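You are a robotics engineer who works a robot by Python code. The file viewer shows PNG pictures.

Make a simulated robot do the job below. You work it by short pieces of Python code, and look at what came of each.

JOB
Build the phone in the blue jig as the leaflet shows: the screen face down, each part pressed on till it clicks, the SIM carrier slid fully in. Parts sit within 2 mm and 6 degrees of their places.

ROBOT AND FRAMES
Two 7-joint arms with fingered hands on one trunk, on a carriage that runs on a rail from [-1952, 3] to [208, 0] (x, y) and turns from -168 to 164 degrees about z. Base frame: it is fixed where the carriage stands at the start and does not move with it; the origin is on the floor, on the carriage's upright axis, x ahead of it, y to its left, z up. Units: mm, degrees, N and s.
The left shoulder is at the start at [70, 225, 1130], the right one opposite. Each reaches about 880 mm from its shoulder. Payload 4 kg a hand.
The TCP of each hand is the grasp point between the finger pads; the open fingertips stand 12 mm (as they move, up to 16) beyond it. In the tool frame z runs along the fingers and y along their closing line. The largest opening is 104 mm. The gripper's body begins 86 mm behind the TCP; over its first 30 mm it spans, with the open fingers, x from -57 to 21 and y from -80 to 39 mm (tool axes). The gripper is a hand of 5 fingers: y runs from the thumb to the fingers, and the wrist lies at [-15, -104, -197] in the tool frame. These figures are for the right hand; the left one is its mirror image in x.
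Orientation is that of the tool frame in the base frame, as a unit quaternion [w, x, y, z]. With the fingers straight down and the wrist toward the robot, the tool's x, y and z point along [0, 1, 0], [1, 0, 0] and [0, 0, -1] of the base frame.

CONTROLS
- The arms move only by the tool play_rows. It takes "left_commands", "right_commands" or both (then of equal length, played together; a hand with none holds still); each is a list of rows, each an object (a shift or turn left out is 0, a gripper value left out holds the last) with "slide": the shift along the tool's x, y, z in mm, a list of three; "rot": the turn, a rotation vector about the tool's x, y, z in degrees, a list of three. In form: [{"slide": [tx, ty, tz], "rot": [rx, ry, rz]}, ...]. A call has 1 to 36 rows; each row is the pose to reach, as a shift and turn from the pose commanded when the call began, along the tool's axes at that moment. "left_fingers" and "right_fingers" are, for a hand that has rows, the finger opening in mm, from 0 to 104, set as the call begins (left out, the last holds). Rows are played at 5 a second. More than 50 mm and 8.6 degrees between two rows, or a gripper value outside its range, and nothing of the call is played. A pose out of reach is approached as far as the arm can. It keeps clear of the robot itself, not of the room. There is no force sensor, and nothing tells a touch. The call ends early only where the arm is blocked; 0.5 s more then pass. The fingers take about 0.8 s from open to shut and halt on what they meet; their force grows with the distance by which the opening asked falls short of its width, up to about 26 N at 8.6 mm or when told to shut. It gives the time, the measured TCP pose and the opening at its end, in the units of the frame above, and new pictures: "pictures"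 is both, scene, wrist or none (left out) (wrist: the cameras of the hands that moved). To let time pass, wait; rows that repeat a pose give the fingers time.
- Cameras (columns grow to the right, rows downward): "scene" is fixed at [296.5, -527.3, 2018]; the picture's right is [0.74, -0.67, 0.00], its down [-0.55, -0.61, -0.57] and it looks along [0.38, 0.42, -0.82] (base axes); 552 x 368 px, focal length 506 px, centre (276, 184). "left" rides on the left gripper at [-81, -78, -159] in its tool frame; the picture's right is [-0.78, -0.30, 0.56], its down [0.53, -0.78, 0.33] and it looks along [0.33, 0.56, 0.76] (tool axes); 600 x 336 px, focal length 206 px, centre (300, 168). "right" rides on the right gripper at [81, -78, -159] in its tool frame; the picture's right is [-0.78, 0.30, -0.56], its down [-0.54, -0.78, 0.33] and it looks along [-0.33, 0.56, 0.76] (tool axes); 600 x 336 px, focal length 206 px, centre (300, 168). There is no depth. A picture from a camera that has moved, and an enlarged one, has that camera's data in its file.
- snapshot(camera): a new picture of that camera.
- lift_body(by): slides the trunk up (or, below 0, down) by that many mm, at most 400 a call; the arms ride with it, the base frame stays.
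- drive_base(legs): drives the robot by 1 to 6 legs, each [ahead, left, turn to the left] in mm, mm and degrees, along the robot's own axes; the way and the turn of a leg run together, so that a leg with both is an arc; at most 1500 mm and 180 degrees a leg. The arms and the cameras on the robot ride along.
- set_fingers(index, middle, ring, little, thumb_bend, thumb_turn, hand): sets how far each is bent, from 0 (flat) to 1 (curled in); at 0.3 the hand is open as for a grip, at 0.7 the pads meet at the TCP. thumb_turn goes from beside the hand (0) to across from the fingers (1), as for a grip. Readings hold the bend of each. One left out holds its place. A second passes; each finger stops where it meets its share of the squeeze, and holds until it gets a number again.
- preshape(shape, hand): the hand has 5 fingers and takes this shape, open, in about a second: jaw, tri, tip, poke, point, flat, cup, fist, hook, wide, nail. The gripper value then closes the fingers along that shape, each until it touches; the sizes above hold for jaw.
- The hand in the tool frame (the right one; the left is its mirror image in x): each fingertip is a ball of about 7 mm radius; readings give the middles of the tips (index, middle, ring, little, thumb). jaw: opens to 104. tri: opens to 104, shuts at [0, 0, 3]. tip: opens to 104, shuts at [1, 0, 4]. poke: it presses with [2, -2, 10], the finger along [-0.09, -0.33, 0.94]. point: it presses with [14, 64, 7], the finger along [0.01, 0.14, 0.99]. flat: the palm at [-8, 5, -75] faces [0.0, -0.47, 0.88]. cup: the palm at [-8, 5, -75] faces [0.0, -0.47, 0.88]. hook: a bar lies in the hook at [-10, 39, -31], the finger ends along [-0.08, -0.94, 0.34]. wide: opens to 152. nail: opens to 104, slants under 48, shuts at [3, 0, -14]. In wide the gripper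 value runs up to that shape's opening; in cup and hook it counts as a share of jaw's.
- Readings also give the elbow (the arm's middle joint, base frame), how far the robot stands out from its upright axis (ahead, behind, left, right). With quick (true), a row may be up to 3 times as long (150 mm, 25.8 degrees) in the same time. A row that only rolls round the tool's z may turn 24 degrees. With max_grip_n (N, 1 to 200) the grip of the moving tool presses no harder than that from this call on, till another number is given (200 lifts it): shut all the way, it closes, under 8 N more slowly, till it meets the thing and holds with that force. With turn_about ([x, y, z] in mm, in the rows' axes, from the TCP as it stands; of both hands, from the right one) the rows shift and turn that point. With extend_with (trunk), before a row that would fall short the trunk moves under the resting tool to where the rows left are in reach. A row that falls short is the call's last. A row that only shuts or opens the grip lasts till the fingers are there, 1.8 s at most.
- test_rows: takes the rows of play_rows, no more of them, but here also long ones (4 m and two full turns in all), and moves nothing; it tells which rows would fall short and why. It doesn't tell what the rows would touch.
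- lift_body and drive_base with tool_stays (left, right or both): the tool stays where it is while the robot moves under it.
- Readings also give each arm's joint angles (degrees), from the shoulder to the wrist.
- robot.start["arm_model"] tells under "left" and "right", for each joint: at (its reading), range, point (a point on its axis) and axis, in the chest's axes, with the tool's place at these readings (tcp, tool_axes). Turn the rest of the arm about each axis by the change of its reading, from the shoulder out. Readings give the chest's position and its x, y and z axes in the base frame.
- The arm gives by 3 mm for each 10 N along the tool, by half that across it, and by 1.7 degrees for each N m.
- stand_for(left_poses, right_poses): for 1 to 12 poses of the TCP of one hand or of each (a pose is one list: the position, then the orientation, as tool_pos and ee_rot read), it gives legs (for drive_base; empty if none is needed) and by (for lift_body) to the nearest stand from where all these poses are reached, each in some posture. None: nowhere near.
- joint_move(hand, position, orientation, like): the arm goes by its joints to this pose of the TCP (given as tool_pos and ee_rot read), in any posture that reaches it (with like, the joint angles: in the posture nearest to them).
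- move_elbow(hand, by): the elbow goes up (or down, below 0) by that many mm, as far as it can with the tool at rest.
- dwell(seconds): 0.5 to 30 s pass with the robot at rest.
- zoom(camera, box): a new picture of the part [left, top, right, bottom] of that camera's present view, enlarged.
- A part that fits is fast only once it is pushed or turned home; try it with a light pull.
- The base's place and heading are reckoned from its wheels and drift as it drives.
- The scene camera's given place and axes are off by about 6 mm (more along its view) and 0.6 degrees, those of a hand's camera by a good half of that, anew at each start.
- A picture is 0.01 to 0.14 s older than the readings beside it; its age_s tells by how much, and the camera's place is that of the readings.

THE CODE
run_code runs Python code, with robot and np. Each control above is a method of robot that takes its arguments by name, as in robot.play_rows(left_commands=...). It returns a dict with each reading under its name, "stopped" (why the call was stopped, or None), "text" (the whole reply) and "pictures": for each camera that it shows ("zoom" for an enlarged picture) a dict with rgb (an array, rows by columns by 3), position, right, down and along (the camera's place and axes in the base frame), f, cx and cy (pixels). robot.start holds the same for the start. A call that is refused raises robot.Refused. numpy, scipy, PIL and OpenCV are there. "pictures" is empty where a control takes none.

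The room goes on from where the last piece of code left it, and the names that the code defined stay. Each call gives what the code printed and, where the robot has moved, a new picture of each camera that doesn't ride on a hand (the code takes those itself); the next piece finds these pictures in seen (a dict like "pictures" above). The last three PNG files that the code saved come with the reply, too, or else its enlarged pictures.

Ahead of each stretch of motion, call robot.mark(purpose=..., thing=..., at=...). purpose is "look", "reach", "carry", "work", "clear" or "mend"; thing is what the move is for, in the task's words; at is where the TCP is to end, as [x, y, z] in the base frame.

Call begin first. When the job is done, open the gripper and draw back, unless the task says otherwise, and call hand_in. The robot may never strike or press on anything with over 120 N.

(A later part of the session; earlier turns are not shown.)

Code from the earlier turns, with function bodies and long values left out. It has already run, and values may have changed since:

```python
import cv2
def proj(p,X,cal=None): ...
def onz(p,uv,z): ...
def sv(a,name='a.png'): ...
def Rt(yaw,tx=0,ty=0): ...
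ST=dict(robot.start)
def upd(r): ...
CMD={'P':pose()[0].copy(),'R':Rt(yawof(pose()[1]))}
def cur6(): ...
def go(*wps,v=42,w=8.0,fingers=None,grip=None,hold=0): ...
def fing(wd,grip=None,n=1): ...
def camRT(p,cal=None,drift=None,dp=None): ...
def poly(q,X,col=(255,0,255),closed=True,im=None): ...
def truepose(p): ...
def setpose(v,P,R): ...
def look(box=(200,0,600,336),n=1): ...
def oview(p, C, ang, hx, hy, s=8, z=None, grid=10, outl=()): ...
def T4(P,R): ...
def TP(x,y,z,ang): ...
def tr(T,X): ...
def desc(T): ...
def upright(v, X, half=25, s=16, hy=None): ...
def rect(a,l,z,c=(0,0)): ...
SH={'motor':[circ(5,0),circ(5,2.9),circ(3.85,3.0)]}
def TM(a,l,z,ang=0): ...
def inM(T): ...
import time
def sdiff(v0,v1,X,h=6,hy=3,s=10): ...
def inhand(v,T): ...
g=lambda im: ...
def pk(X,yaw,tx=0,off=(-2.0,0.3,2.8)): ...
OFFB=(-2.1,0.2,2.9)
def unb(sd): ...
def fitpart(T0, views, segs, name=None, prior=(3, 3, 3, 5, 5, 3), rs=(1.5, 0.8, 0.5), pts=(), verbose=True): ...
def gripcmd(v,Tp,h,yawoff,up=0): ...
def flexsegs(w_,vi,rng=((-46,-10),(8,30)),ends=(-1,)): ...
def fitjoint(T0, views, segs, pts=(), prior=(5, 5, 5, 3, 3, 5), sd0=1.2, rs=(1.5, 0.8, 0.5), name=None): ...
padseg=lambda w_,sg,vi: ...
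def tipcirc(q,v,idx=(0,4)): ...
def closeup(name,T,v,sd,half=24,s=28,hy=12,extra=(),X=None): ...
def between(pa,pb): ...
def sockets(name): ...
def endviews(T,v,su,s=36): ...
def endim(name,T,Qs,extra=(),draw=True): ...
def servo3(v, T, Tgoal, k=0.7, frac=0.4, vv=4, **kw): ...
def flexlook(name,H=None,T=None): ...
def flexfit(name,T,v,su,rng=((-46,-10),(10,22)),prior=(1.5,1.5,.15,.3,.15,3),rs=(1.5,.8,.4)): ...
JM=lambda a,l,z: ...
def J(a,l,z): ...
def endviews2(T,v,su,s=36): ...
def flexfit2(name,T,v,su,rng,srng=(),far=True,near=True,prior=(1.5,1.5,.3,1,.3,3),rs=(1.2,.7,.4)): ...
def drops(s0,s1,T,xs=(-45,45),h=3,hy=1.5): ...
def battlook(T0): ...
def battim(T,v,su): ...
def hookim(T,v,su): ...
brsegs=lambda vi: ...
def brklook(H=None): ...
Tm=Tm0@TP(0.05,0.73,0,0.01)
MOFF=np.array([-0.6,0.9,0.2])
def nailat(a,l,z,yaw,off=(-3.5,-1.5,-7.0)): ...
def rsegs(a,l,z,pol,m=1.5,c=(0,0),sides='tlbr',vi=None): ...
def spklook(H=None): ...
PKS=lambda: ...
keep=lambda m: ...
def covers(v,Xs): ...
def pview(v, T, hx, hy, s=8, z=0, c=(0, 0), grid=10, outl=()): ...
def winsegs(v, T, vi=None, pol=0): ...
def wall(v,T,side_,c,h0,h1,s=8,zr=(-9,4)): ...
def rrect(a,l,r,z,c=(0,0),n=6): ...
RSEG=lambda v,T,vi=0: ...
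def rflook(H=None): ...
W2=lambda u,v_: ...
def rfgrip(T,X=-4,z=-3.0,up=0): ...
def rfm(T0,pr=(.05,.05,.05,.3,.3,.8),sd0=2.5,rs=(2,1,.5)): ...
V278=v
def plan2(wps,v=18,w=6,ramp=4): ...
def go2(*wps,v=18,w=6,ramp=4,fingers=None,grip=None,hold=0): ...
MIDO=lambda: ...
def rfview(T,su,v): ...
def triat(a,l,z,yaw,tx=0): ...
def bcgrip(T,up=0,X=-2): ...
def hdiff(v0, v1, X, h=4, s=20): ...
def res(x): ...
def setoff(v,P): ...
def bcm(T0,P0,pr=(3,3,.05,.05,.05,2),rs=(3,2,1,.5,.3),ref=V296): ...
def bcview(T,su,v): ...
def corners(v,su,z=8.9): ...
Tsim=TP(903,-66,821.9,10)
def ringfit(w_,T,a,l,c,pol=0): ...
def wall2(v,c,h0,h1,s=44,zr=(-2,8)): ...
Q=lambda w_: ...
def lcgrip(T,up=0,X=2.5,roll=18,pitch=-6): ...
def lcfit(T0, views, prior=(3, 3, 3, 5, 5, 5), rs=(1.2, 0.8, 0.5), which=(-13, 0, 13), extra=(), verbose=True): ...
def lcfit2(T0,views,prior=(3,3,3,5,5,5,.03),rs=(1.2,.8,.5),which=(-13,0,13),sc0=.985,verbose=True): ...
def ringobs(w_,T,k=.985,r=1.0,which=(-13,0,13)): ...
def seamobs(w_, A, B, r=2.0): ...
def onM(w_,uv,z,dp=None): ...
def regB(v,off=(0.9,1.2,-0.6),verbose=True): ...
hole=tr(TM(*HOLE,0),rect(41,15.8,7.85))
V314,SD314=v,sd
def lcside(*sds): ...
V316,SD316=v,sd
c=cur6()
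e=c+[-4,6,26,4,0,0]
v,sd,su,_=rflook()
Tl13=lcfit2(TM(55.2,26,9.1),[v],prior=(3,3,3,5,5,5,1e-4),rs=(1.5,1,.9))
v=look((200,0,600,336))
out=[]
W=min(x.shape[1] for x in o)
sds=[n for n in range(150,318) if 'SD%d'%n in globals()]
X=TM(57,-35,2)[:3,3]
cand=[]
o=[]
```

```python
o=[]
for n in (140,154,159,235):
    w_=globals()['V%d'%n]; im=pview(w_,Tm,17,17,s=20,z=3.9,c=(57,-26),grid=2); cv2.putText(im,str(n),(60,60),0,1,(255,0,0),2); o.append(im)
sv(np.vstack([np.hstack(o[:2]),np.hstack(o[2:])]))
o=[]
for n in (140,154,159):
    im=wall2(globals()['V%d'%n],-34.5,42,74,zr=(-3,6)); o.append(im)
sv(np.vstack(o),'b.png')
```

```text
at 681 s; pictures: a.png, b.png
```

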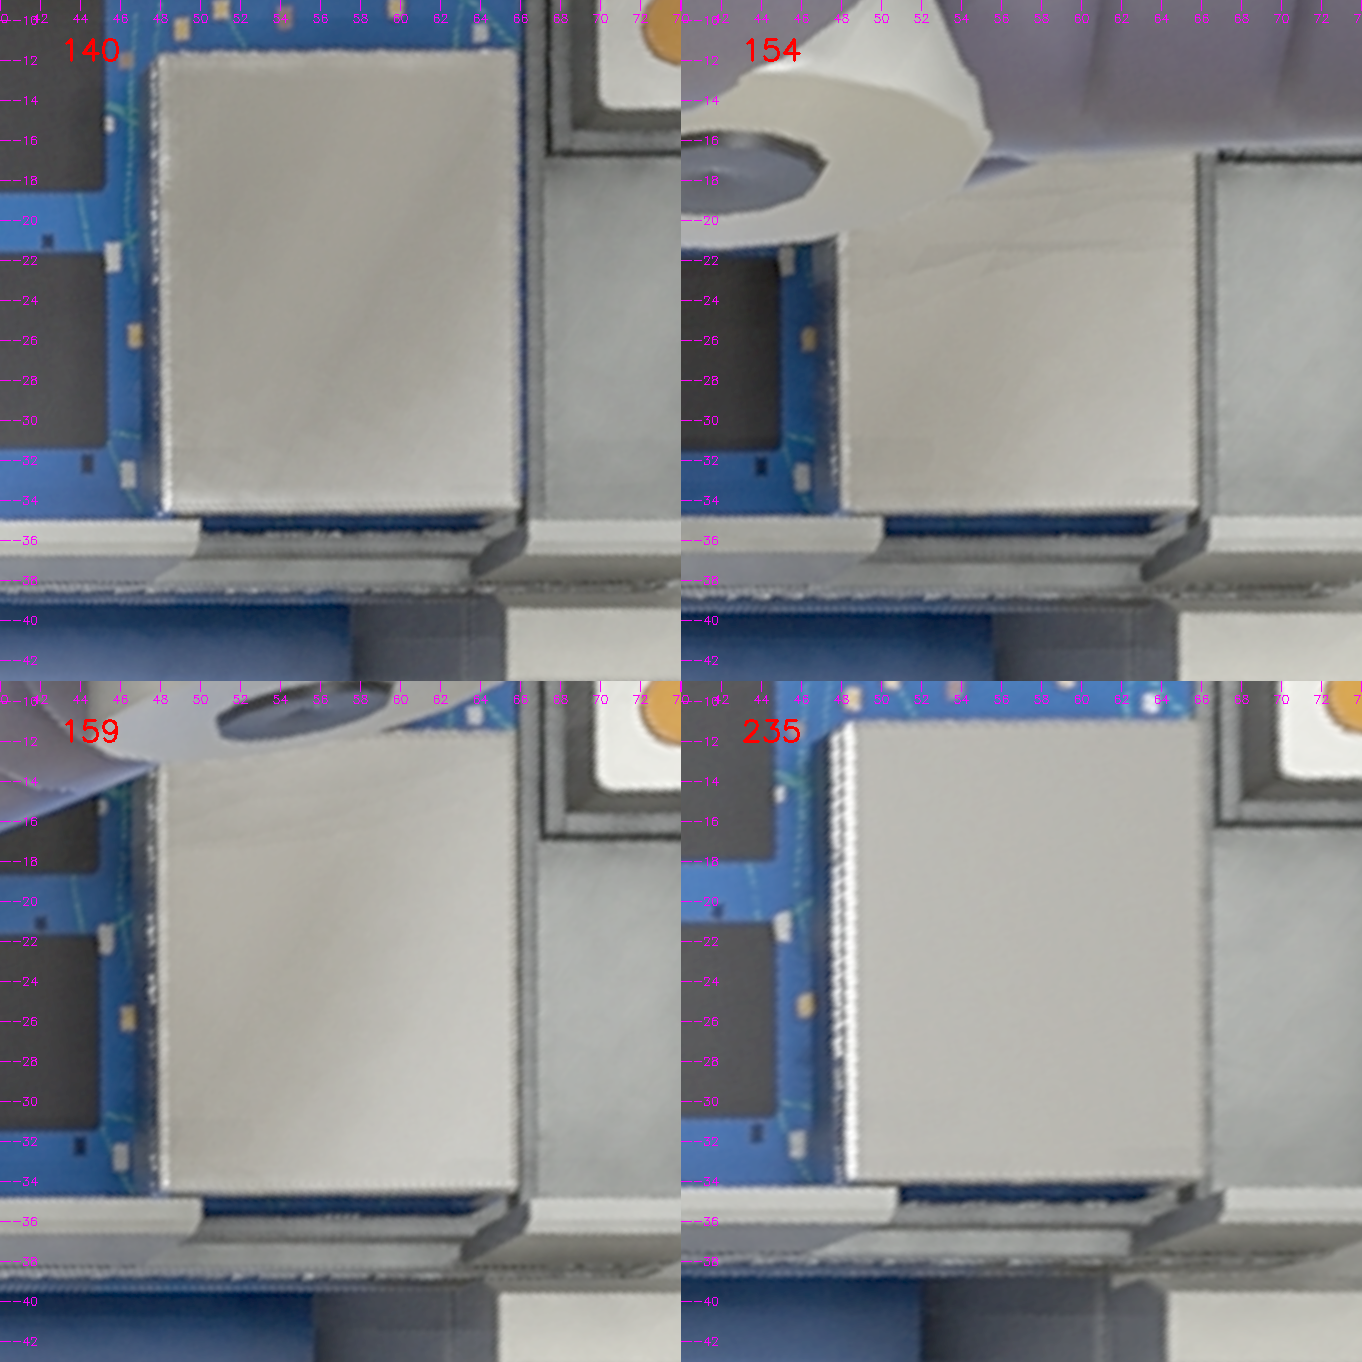

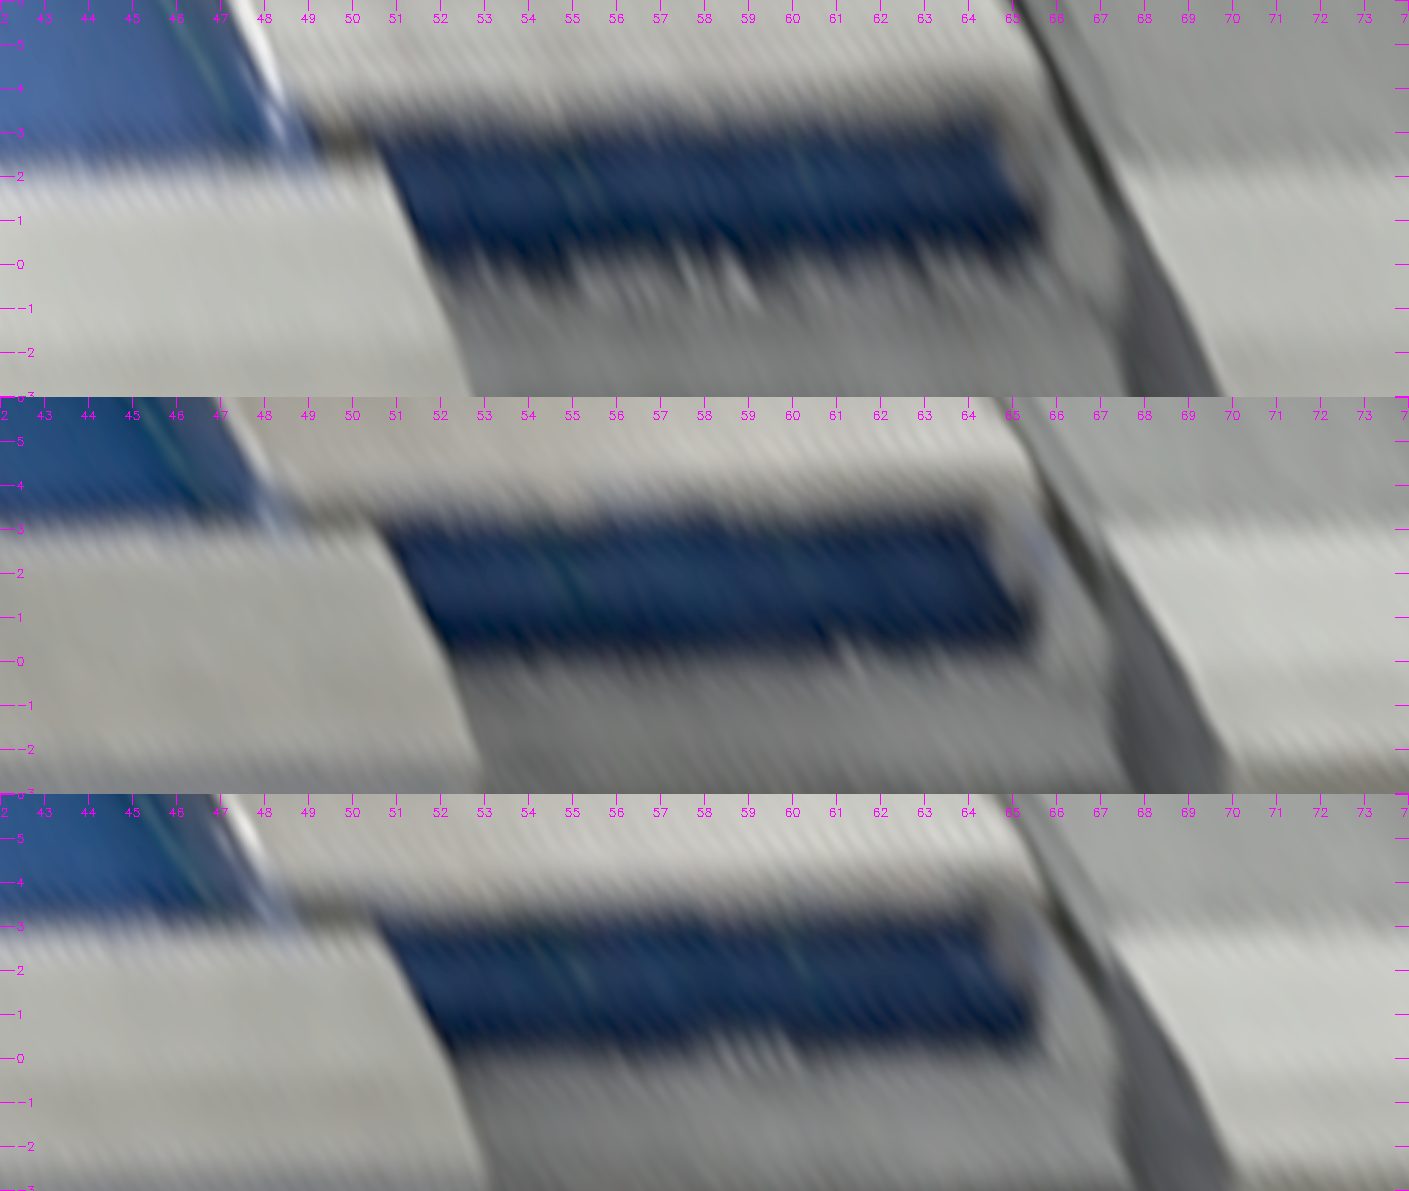

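```python
# tray frame: origin at body centre (top face), +x toward the tip
SH['sim']=[rrect(24,15,2,0),rrect(8.8,12.4,.8,0)+[-3.9,0,0],rrect(8.8,12.4,.8,0)+[6.45,0,0],rect(5.1,5.1,0)+[-3.9,0,0],rect(5.1,5.1,0)+[6.45,0,0],rect(1.4,16.8,.5)+[-12.7,0,0]]
def simsegs(body=True):
    s=rsegs(8.8,12.4,0,0,1.2,(-3.9,0))+rsegs(8.8,12.4,0,0,1.2,(6.45,0))+rsegs(5.1,5.1,0,0,.8,(-3.9,0))+rsegs(5.1,5.1,0,0,.8,(6.45,0))
    return s
Ts0=Tsim@TP(5.2,0,0,2.3)
for n in (99,277,278,308,310):
    w_=globals()['V%d'%n]; T=fitpart(Ts0,[w_],simsegs(),None,(2,2,.01,.05,.05,3),(.6,.5,.4)); print(n,desc(T))
    if n==278: Ts1=T
sv(pview(V278,Ts1,16,10,s=40,grid=1,outl=SH['sim']))
```

```text
fitpart [] edges 16 rms 0.34 sd [0.02 0.02 0.01 0.05 0.05 0.18]
99 [907.99 -64.65 821.9   12.75  -0.    -0.01]
fitpart [] edges 16 rms 0.64 sd [0.01 0.01 0.01 0.05 0.05 0.14]
277 [907.97 -65.18 821.9   12.79   0.    -0.  ]
fitpart [] edges 16 rms 0.64 sd [0.01 0.01 0.01 0.05 0.05 0.13]
278 [907.89 -65.15 821.9   12.74   0.    -0.  ]
fitpart [] edges 16 rms 0.28 sd [0.02 0.02 0.01 0.05 0.05 0.18]
308 [907.91 -65.23 821.9   12.92   0.    -0.  ]
fitpart [] edges 16 rms 0.31 sd [0.02 0.02 0.01 0.05 0.05 0.17]
310 [907.96 -65.16 821.9   12.86   0.    -0.  ]
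at 681 s; pictures: a.png
```

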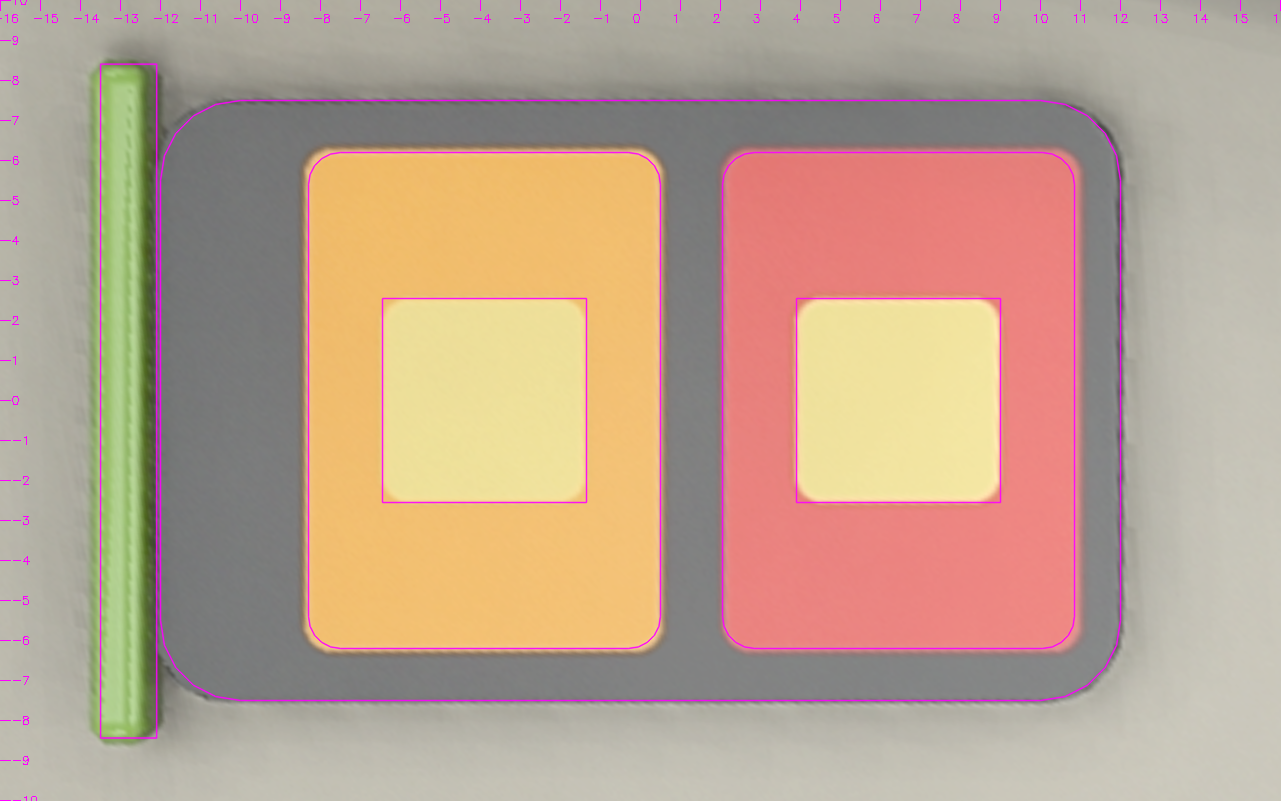

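```python
print(OFFB)
Xc=tr(Ts1,[-1,0,0]); q=np.array(pk(Xc+[0,0,7]-MOFF,-78)+[0]); print(q)
robot.mark(purpose='reach',thing='SIM carrier',at=q[:3].tolist())
go(list(q+[2,-25,30,0,0,0]),list(q+[0,0,17,0,0,0]),v=30)
upd(robot.preshape(shape='poke',hand='left'))
go(list(q+[0,0,5,0,0,0]),v=6,fingers=0,grip=26)
time.sleep(1); v=look((130,0,560,336)); setpose(v,*v['raw']); V318=v
v['dp']=np.r_[.9,.5,-.8,0,0,0]
T=fitpart(Ts1,[v],simsegs(),None,(2,2,.01,.05,.05,3),(1.2,.6,.4)); print(desc(T))
P,R=truepose(v); print('tips',v['tips'],'ball',P+R@v['tips'][0])
qv=upright(v,Ts1[:3,3],40,16,28); qv['rgb']=g(qv['rgb']); tipcirc(qv,v,(0,))
for o in SH['sim']: poly(qv,tr(T,o),(0,255,0))
sv(qv['rgb'])
```

```text
(-2.1, 0.2, 2.9)
[909.41 -65.56 831.5  -78.     0.     0.  ]
t 682.8 at [907.4 -67.  849.3] err [-2.01 -1.44  0.8 ] rot err [ 0.14 -0.22  0.17] w 5.4
t 685.5 at [909.1 -65.6 837.2] err [-0.31 -0.04  0.7 ] rot err [ 0.01 -0.11  0.17] w 0.0
fitpart [] edges 15 rms 0.56 sd [0.02 0.02 0.01 0.05 0.05 0.22]
[907.53 -64.59 821.9   12.71   0.02  -0.  ]
tips [[ -2.4   1.2   2.1]
 [  9.2  -4.4 -47.2]
 [ 24.7  -7.2 -55.5]
 [ 36.9  -8.2 -61.8]
 [ -5.7  -2.9 -41.1]] ball [907.42 -67.24 835.15]
at 686 s; pictures: scene, a.png
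```

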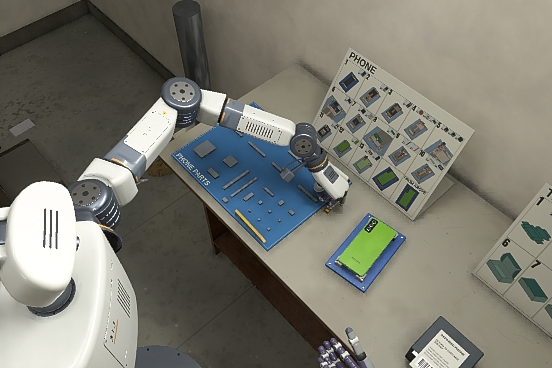

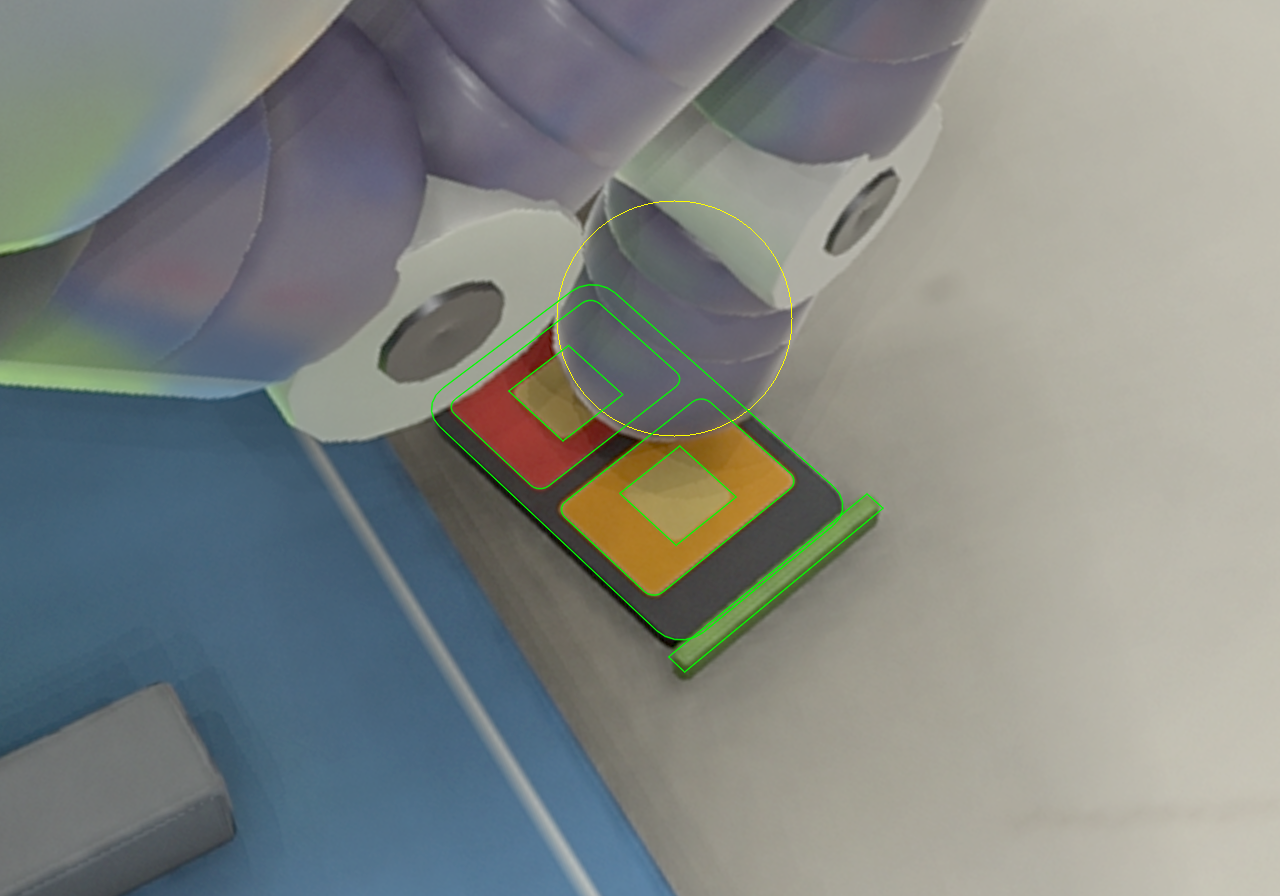

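```python
c=cur6(); a_=c+[-.7,2.3,-7.6,0,0,0]; e=a_+[0,-33,0,0,0,0]
robot.mark(purpose='work',thing='SIM carrier',at=e[:3].tolist())
go(list(c+[-.6,2,-3.5,0,0,0]),list(a_),v=2.5)
go2(list(e),v=5,ramp=2)
time.sleep(1); v=look((130,0,560,336)); setpose(v,*v['raw']); V319=v
v['dp']=np.r_[.9,.5,-.8,0,0,0]
P,R=truepose(v); print('tips',v['tips'][0],'ball',P+R@v['tips'][0],'raw-cmd',v['raw'][0]-CMD['P'])
sv(oview(v,[907,-85,821.9],0,35,45,s=14))
```

```text
t 686.9 at [909.3 -64.5 831.9] err [ 0.59 -1.24  3.  ] rot err [ 0.01 -0.11  0.17] w 0.0
rows 9 t 689.0 at [908.4 -94.4 830.7] err [-0.31  1.86  1.8 ] w 0.0
tips [-2.2  0.2  3.3] ball [906.04 -95.35 826.21] raw-cmd [-1.48  1.08  1.41]
at 689 s; pictures: scene, a.png
```

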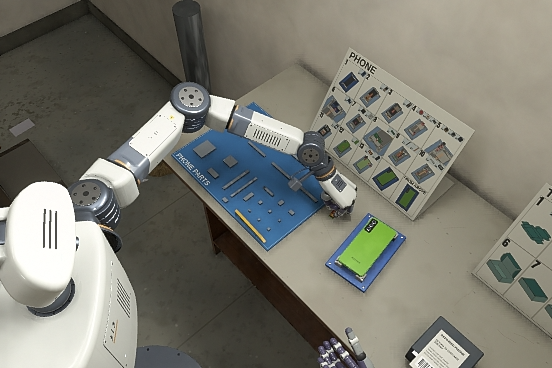

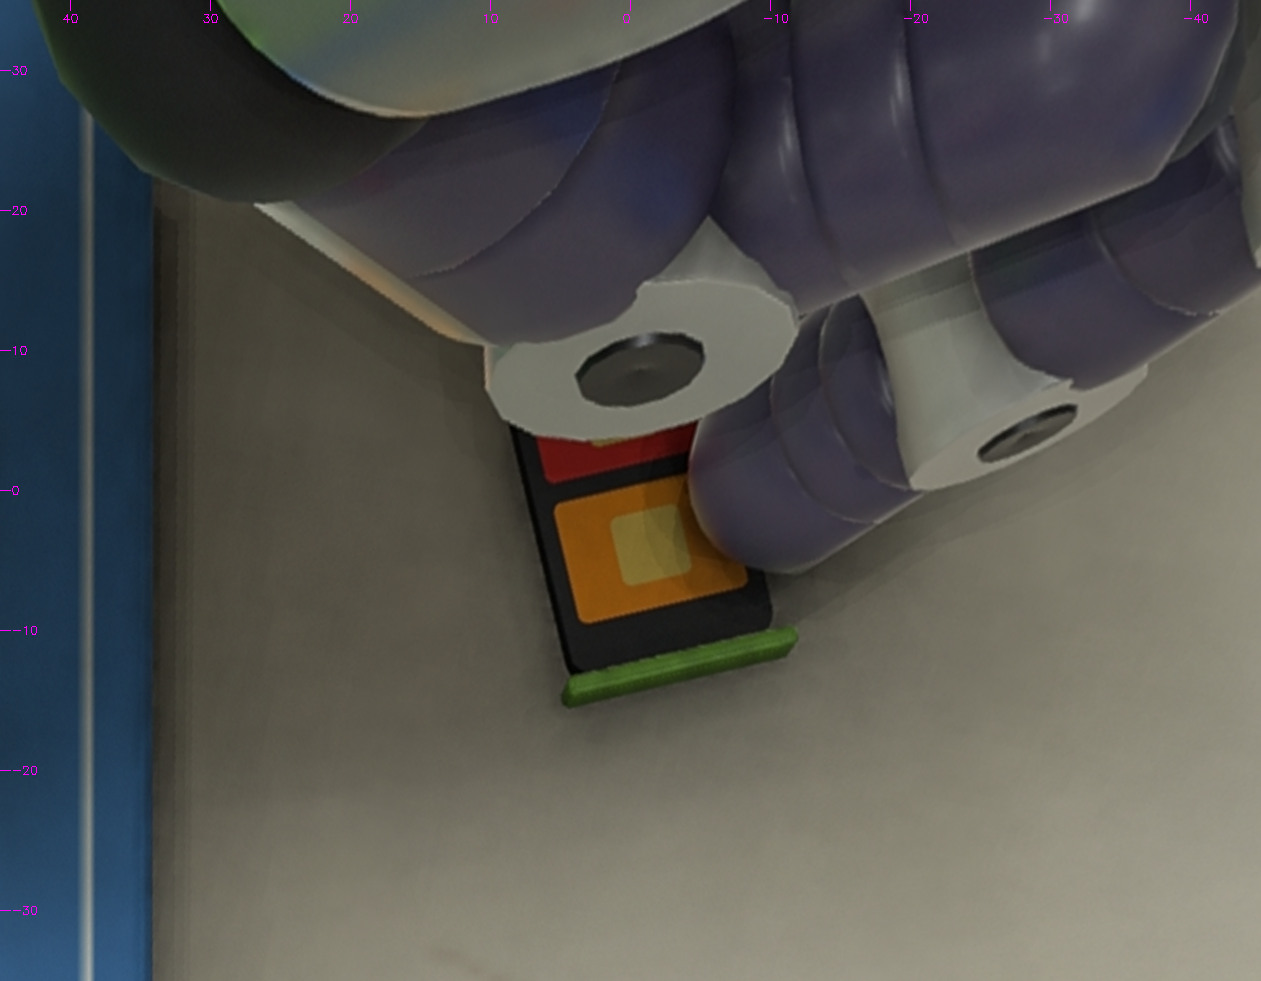

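```python
c=cur6(); b=c.copy(); b[1]+=24.0; b[2]=830.2; b[0]-=1.0; e=b+[2.8,-13.5,0,0,0,0]
robot.mark(purpose='work',thing='SIM carrier',at=e[:3].tolist())
go(list(c+[0,1,5,0,0,0]),list((c+b)/2+[0,0,6.5,0,0,0]),list(b+[0,0,4.5,0,0,0]),list(b),v=6)
go2(list(e),v=4,ramp=2)
time.sleep(1); v=look((130,0,560,336)); setpose(v,*v['raw']); V320=v
v['dp']=np.r_[.9,.5,-.8,0,0,0]
P,R=truepose(v); print('tips',v['tips'][0],'ball',P+R@v['tips'][0],'raw-cmd',v['raw'][0]-CMD['P'])
sv(oview(v,[907,-85,821.9],0,35,45,s=14))
```

```text
t 690.8 at [906.1 -71.3 832.2] err [-1.61  0.96  2.  ] rot err [ 0.01 -0.11  0.17] w 0.0
rows 6 t 692.5 at [909.6 -85.  830.6] err [-0.91  0.76  0.4 ] w 0.0
tips [-3. -1.  2.] ball [906.07 -84.46 827.19] raw-cmd [-2.21  0.46 -0.2 ]
at 693 s; pictures: scene, a.png
```

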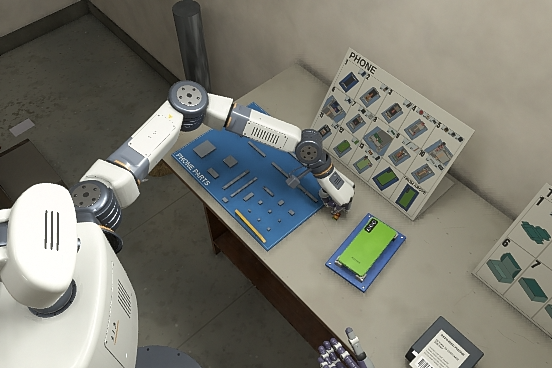

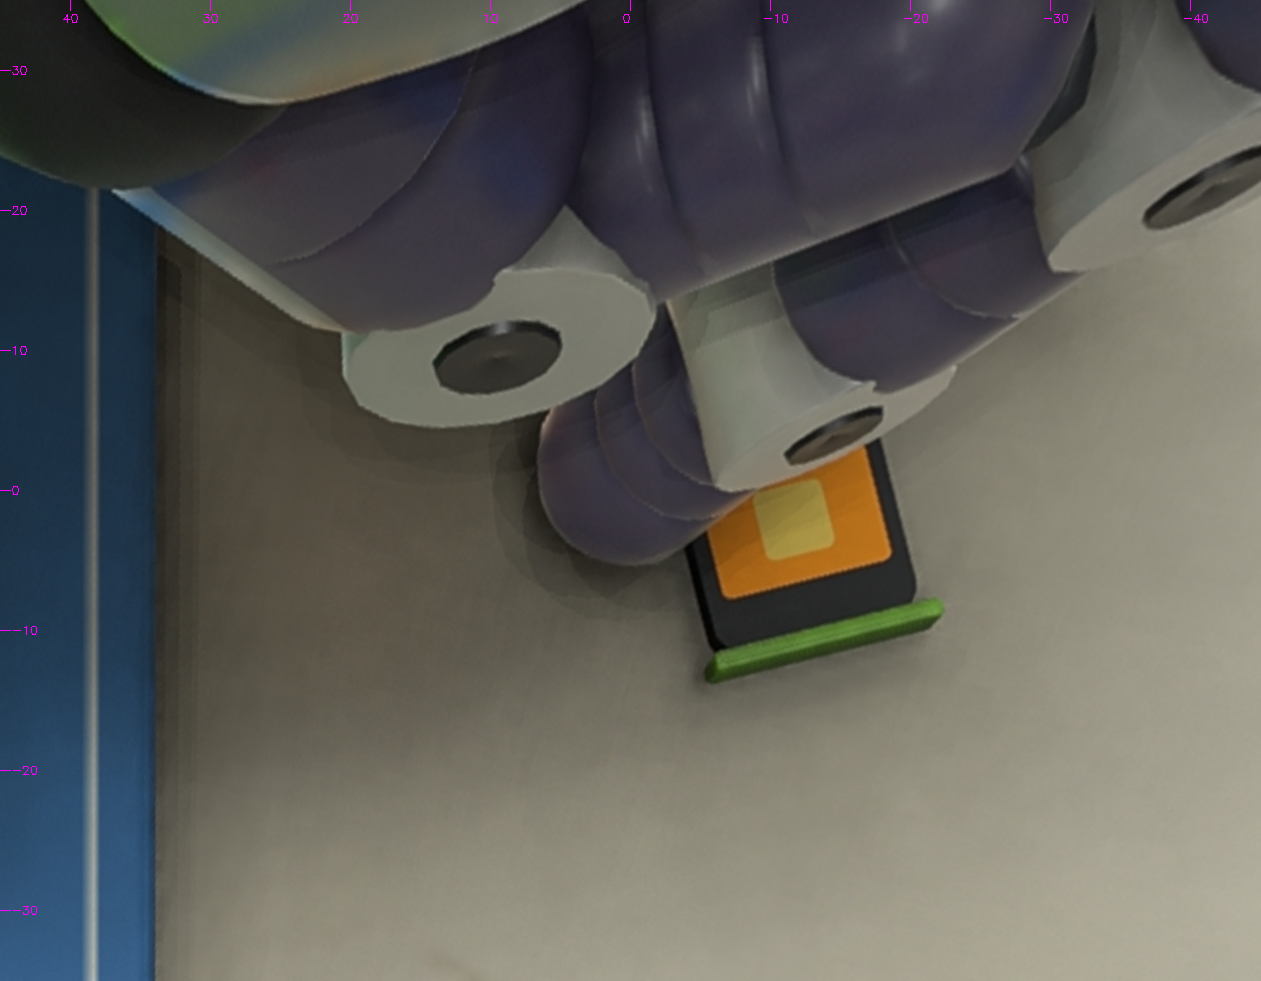

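```python
T0=TP(909.3,-95.7,821.9,14)
Ts2=fitpart(T0,[v],rsegs(8.8,12.4,0,0,1.2,(-3.9,0),'blr')+rsegs(5.1,5.1,0,0,.8,(-3.9,0),'blr'),None,(2,2,.01,.05,.05,3),(1,.6,.4)); print(desc(Ts2))
def simgrip(T,up=0,xg=-6.5):
    R_=Rt(desc(T)[3]-90); P=tr(T,[xg,0,0]); P[2]=820.3+up
    return np.r_[P-R_@np.array([-2.9,-.8,-7.0]),desc(T)[3]-90,0,0]
q=simgrip(Ts2); q[:3]-=MOFF; print(q)
robot.mark(purpose='reach',thing='SIM carrier',at=q[:3].tolist())
c=cur6(); go(list(c+[0,.5,8,0,0,0]),list(q+[0,0,38,0,0,0]),v=12)
upd(robot.preshape(shape='nail',hand='left'))
go(list(q+[0,0,37,0,0,0]),list(q+[0,0,30,0,0,0]),v=2.5,fingers=17,grip=26)
go(list(q+[0,0,7,0,0,0]),v=8,fingers=17)
time.sleep(1); v=look((130,0,560,336)); setpose(v,*v['raw']); V321=v
v['dp']=np.r_[.9,.5,-.8,0,0,0]
Ts3=fitpart(Ts2,[v],simsegs(),None,(2,2,.01,.05,.05,3),(1.5,.6,.4)); print(desc(Ts3),desc(inhand(v,Ts3)),v['tips'][[0,4]],v['raw'][0]-CMD['P'])
qv=upright(v,Ts3[:3,3],45,15,30); qv['rgb']=g(qv['rgb']); tipcirc(qv,v)
for o in SH['sim']: poly(qv,tr(Ts3,o),(0,255,0))
sv(qv['rgb'])
```

```text
fitpart [] edges 6 rms 0.20 sd [0.04 0.06 0.01 0.05 0.05 0.76]
[908.7  -95.72 821.9   14.01  -0.    -0.  ]
[906.   -98.27 813.1  -75.99   0.     0.  ]
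t 693.8 at [907.4 -97.6 851.8] err [1.4  0.67 0.7 ] rot err [ 0.03 -0.23 -0.01] w 0.0
t 696.3 at [905.2 -96.7 843.8] err [-0.8   1.57  0.7 ] rot err [ 0.03 -0.23 -0.01] w 25.1
t 697.6 at [904.4 -97.8 819.9] err [-1.6   0.47 -0.2 ] rot err [ 0.03 -0.23 -0.01] w 17.4
fitpart [] edges 14 rms 0.45 sd [0.02 0.03 0.01 0.05 0.05 0.25]
[908.32 -96.34 821.9   14.13   0.01  -0.  ] [   5.05    0.3    -2.72   -0.22   -0.26 -180.  ] [[ -3.1  16.2 -13.6]
 [ -1.8 -15.8 -15.3]] [-3.54  0.51 -0.14]
at 698 s; pictures: scene, a.png
```

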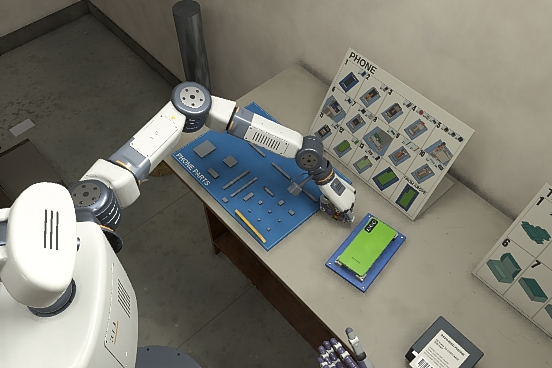

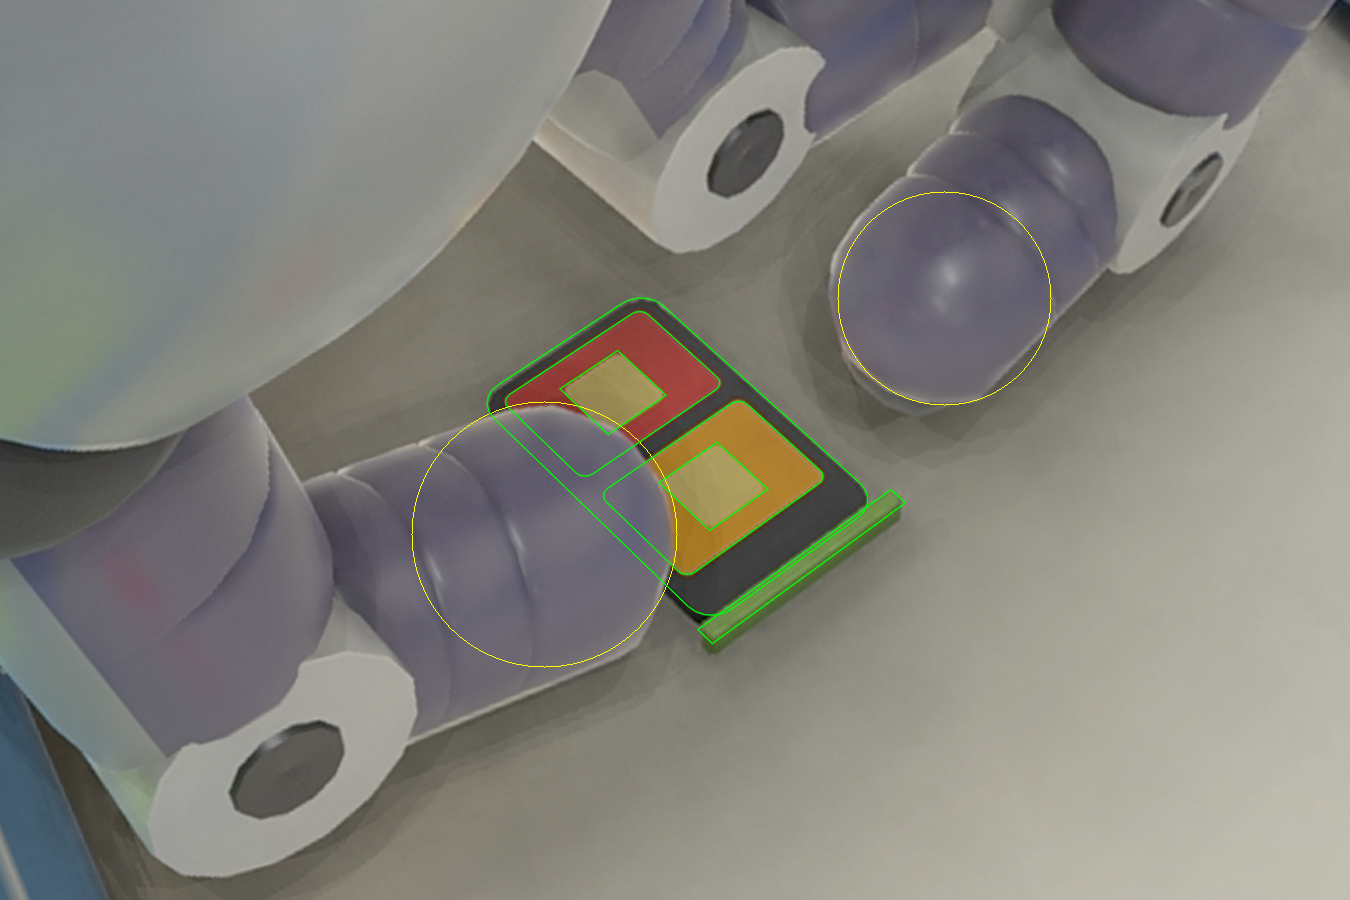

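```python
T=fitpart(Ts3,[v],simsegs(),None,(2,2,3,.05,.05,3),(.6,.4)); print(desc(inhand(v,T)))
c=cur6(); e=c.copy(); e[:3]+=Rt(c[3])@np.array([.7,.5,0]); e[2]=812.5
m=e.copy(); m[2]+=3.5
go(list(m),list(e),v=2.5)
time.sleep(1); v=look((130,0,560,336)); setpose(v,*v['raw']); V322=v
v['dp']=np.r_[.9,.5,813.3-v['raw'][0][2],0,0,0]
Ts4=fitpart(Ts3,[v],simsegs(),None,(2,2,.01,.05,.05,3),(1.5,.6,.4)); print(desc(Ts4),desc(inhand(v,Ts4)),v['tips'][[0,4]],v['raw'][0]-CMD['P'])
T=fitpart(Ts4,[v],simsegs(),None,(2,2,3,.05,.05,3),(.6,.4)); print(desc(inhand(v,T)))
qv=upright(v,Ts4[:3,3],45,15,30); qv['rgb']=g(qv['rgb']); tipcirc(qv,v)
for o in SH['sim']: poly(qv,tr(Ts4,o),(0,255,0))
sv(qv['rgb'])
```

```text
fitpart [] edges 14 rms 0.45 sd [0.33 0.17 0.48 0.05 0.05 0.25]
[   5.25    0.49   -2.35   -0.22   -0.26 -180.  ]
t 699.0 at [905.3 -97.8 813.7] err [-1.5   0.78  1.2 ] rot err [ 0.03 -0.23 -0.01] w 17.5
fitpart [] edges 13 rms 0.82 sd [0.03 0.03 0.01 0.05 0.05 0.26]
[908.79 -96.68 821.9   14.17   0.01  -0.01] [  2.87   0.14  -8.59  -0.31  -0.22 179.98] [[ -3.1  16.2 -13.6]
 [ -1.8 -15.8 -15.3]] [-1.69  0.86  0.98]
fitpart [] edges 13 rms 0.80 sd [0.36 0.18 0.52 0.05 0.05 0.26]
[  2.67  -0.03  -8.92  -0.3   -0.22 179.98]
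at 699 s; pictures: scene, a.png
```

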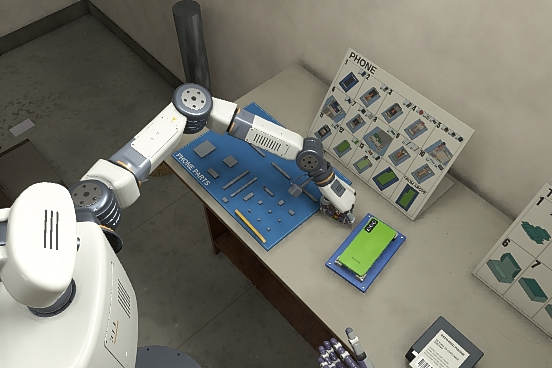

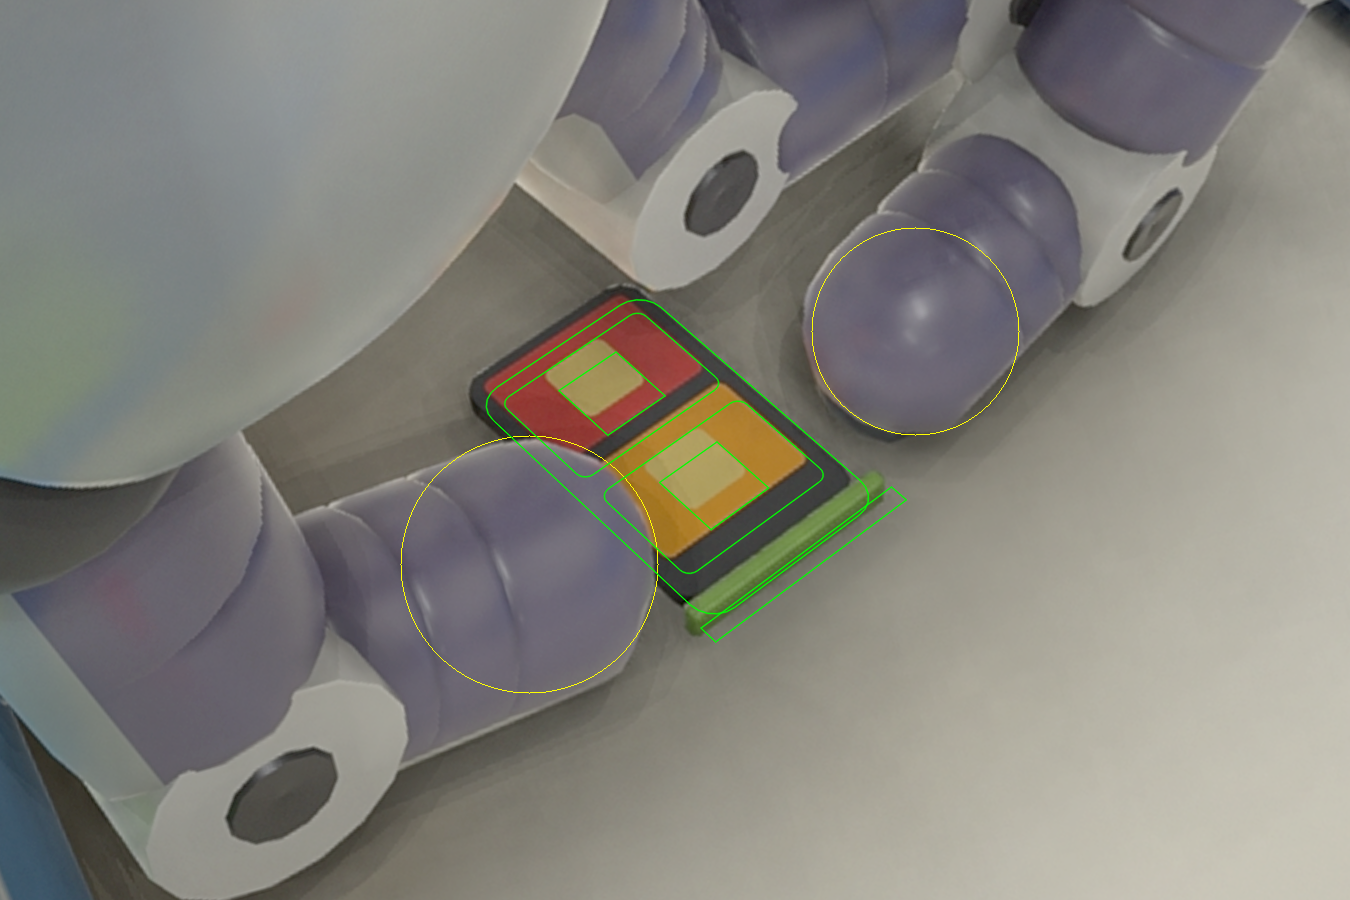

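```python
def simcoarse(v,T0,r=5,s=8):
    a=np.arange(-(13+r)*s,(13+r)*s+1)/s; b=np.arange(-(8+r)*s,(8+r)*s+1)/s; A,B=np.meshgrid(a,b)
    uv=proj(v,tr(T0,np.stack([A,B,0*A],-1))).astype(np.float32); im=cv2.remap(v['rgb'],uv[...,0],uv[...,1],cv2.INTER_LINEAR).astype(np.float32)
    f=np.clip(((im[...,0]-im[...,2])/(im.sum(2)+1)-.06)/.08,0,1)*(im[...,0]>im[...,1]*.95)
    a=np.arange(-13*s,13*s+1)/s; b=np.arange(-8*s,8*s+1)/s; A,B=np.meshgrid(a,b)
    t=np.where(((abs(A+3.9)<4.4)|(abs(A-6.45)<4.4))&(abs(B)<6.2),1,-1).astype(np.float32)
    m=cv2.matchTemplate(f.astype(np.float32),t,cv2.TM_CCORR); i,j=np.unravel_index(m.argmax(),m.shape)
    return T0@TP(j/s-r,i/s-r,0,0)
def simfit(v,T0,prior=(2,2,.01,.05,.05,3),views=None,r=5):
    T=simcoarse(v,T0,r); return fitpart(T,views or [v],simsegs(),None,prior,(.7,.5,.4))
def simshow(v,T,half=30,s=22,hy=18,extra=()):
    qv=upright(v,T[:3,3],half,s,hy); qv['rgb']=g(qv['rgb'])
    for o in SH['sim']: poly(qv,tr(T,o),(0,255,0))
    for o in extra: poly(qv,o,(255,0,255))
    return qv['rgb']
Ts4=simfit(v,Ts3); print(desc(Ts4),desc(inhand(v,Ts4)))
T=fitpart(Ts4,[v],simsegs(),None,(2,2,3,.05,.05,3),(.6,.4)); print(desc(inhand(v,T)))
sv(simshow(v,Ts4))
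```

```text
fitpart [] edges 15 rms 0.36 sd [0.02 0.03 0.01 0.05 0.05 0.23]
[910.61 -96.22 821.9   14.18  -0.    -0.01] [  4.74   0.13  -8.58  -0.32  -0.21 179.98]
fitpart [] edges 15 rms 0.28 sd [0.29 0.15 0.42 0.05 0.05 0.23]
[  4.23  -0.31  -9.46  -0.24  -0.21 179.98]
at 699 s; pictures: a.png
```

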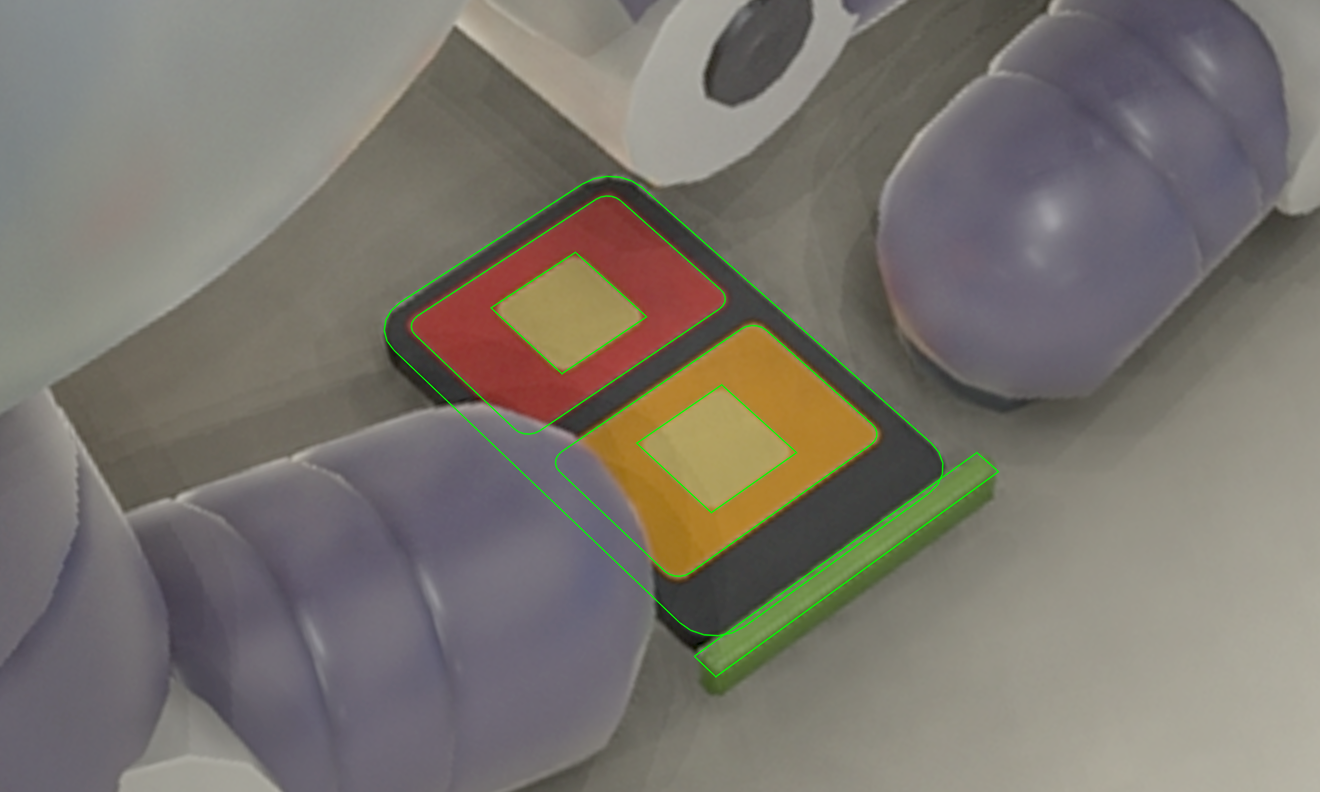

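```python
qv=upright(v,Ts4[:3,3],30,22,18)
for p in [(1010,410),(1035,402),(935,378),(895,335)]: print(tr(np.linalg.inv(Ts4),onz(qv,p,820.6)))
sv(pview(v,Ts4,18,18,s=32,z=-1.3,c=(-4,-3),grid=2))
```

```text
[-10.35 -12.24  -1.3 ]
[-10.77 -13.43  -1.3 ]
[ -6.76 -10.91  -1.3 ]
[ -3.7  -11.24  -1.3 ]
at 699 s; pictures: a.png
```

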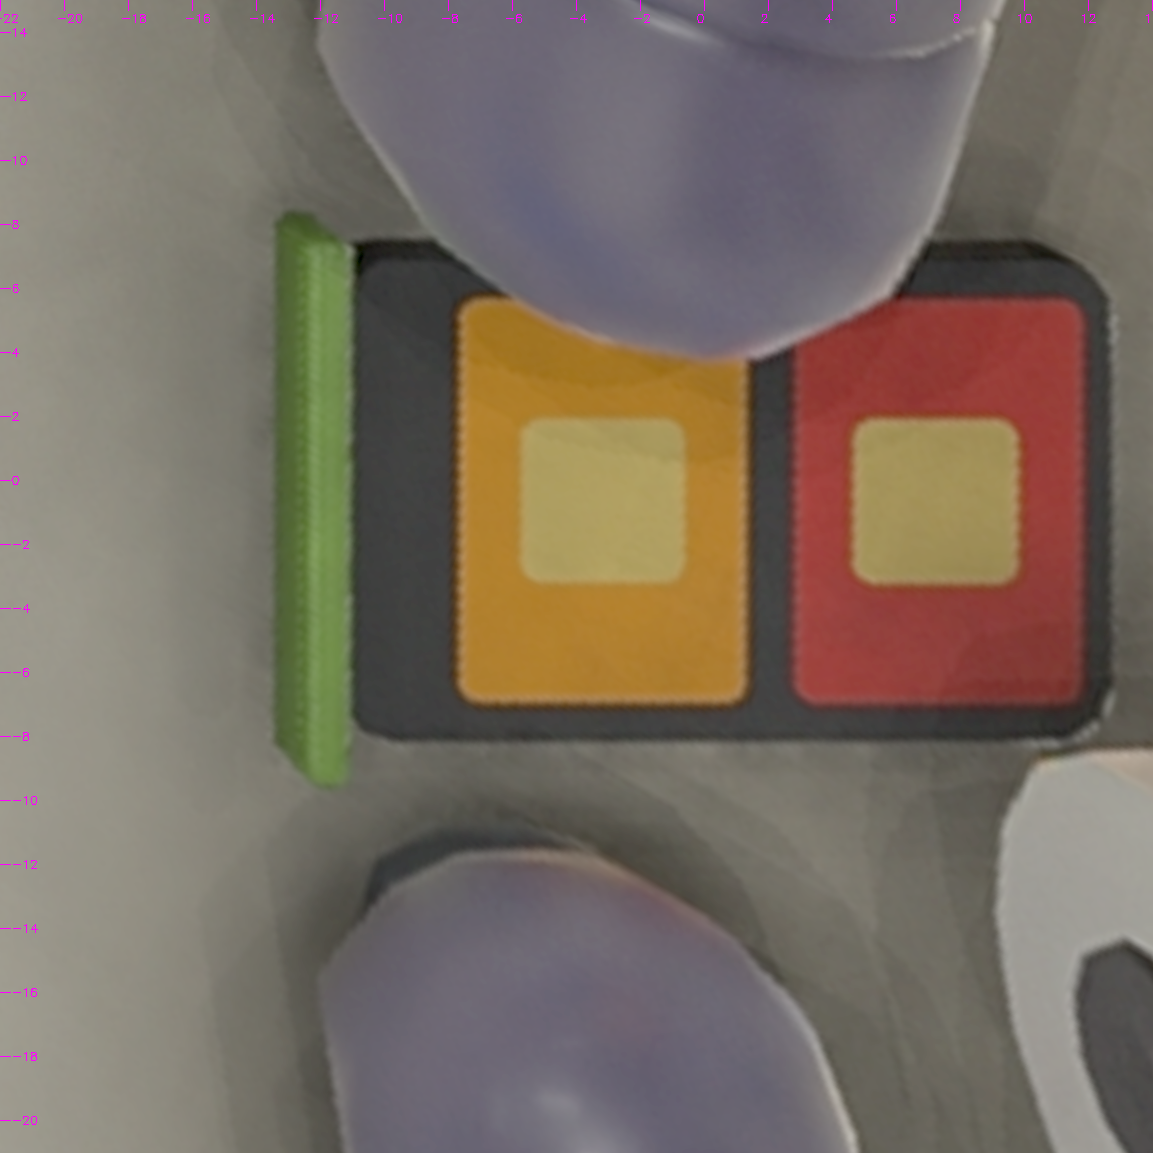

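```python
fing(0,7.5,n=3)
time.sleep(1); v=look((130,0,560,336)); setpose(v,*v['raw']); V323=v
v['dp']=np.r_[.9,.5,813.3-v['raw'][0][2],0,0,0]
Ts5=simfit(v,Ts4,(2,2,2,6,6,6)); print(desc(Ts5),desc(inhand(v,Ts5)))
o=[simshow(v,Ts5,hy=15)]
Hs=inhand(v,Ts5)
ok=ST['left_grip_width']<14 and ST['left_grip_width']>5
if ok:
    robot.mark(purpose='carry',thing='SIM carrier',at=(TM(57.3,-49,2)[:3,3]-[0,0,7]).tolist())
    c=cur6(); go2(list(c+[0,0,12,0,0,0]),list(c+[2,-2,32,6,0,0]),v=7,w=3,ramp=3)
    v,sd,su,_=rflook(); setpose(v,*v['raw']); v['dp']=np.r_[.9,.5,-.8,0,0,0]; V324,SD324=v,sd
    Ts6=simfit(v,T4(*truepose(v))@Hs,(2,2,2,6,6,6)); print(desc(Ts6),desc(inhand(v,Ts6)))
    o+=[simshow(v,Ts6,hy=15)]; sv(simshow(su,Ts6,hy=15),'b.png')
sv(np.vstack(o))
```

```text
w 3.4 [[-4.0, 5.1, -16.1], [9.3, -3.7, -57.4], [24.5, -7.6, -63.3], [36.2, -6.8, -67.9], [-3.5, -7.9, -17.2]] [-1.4   0.88  0.7 ]
fitpart [] edges 6 rms 0.98 sd [1.25 0.46 1.4  1.55 2.28 1.44]
[911.43 -98.23 822.44  10.67   7.52   4.28] [   4.89    2.43   -9.12    3.21   -7.74 -175.77]
at 701 s; pictures: scene, a.png
```

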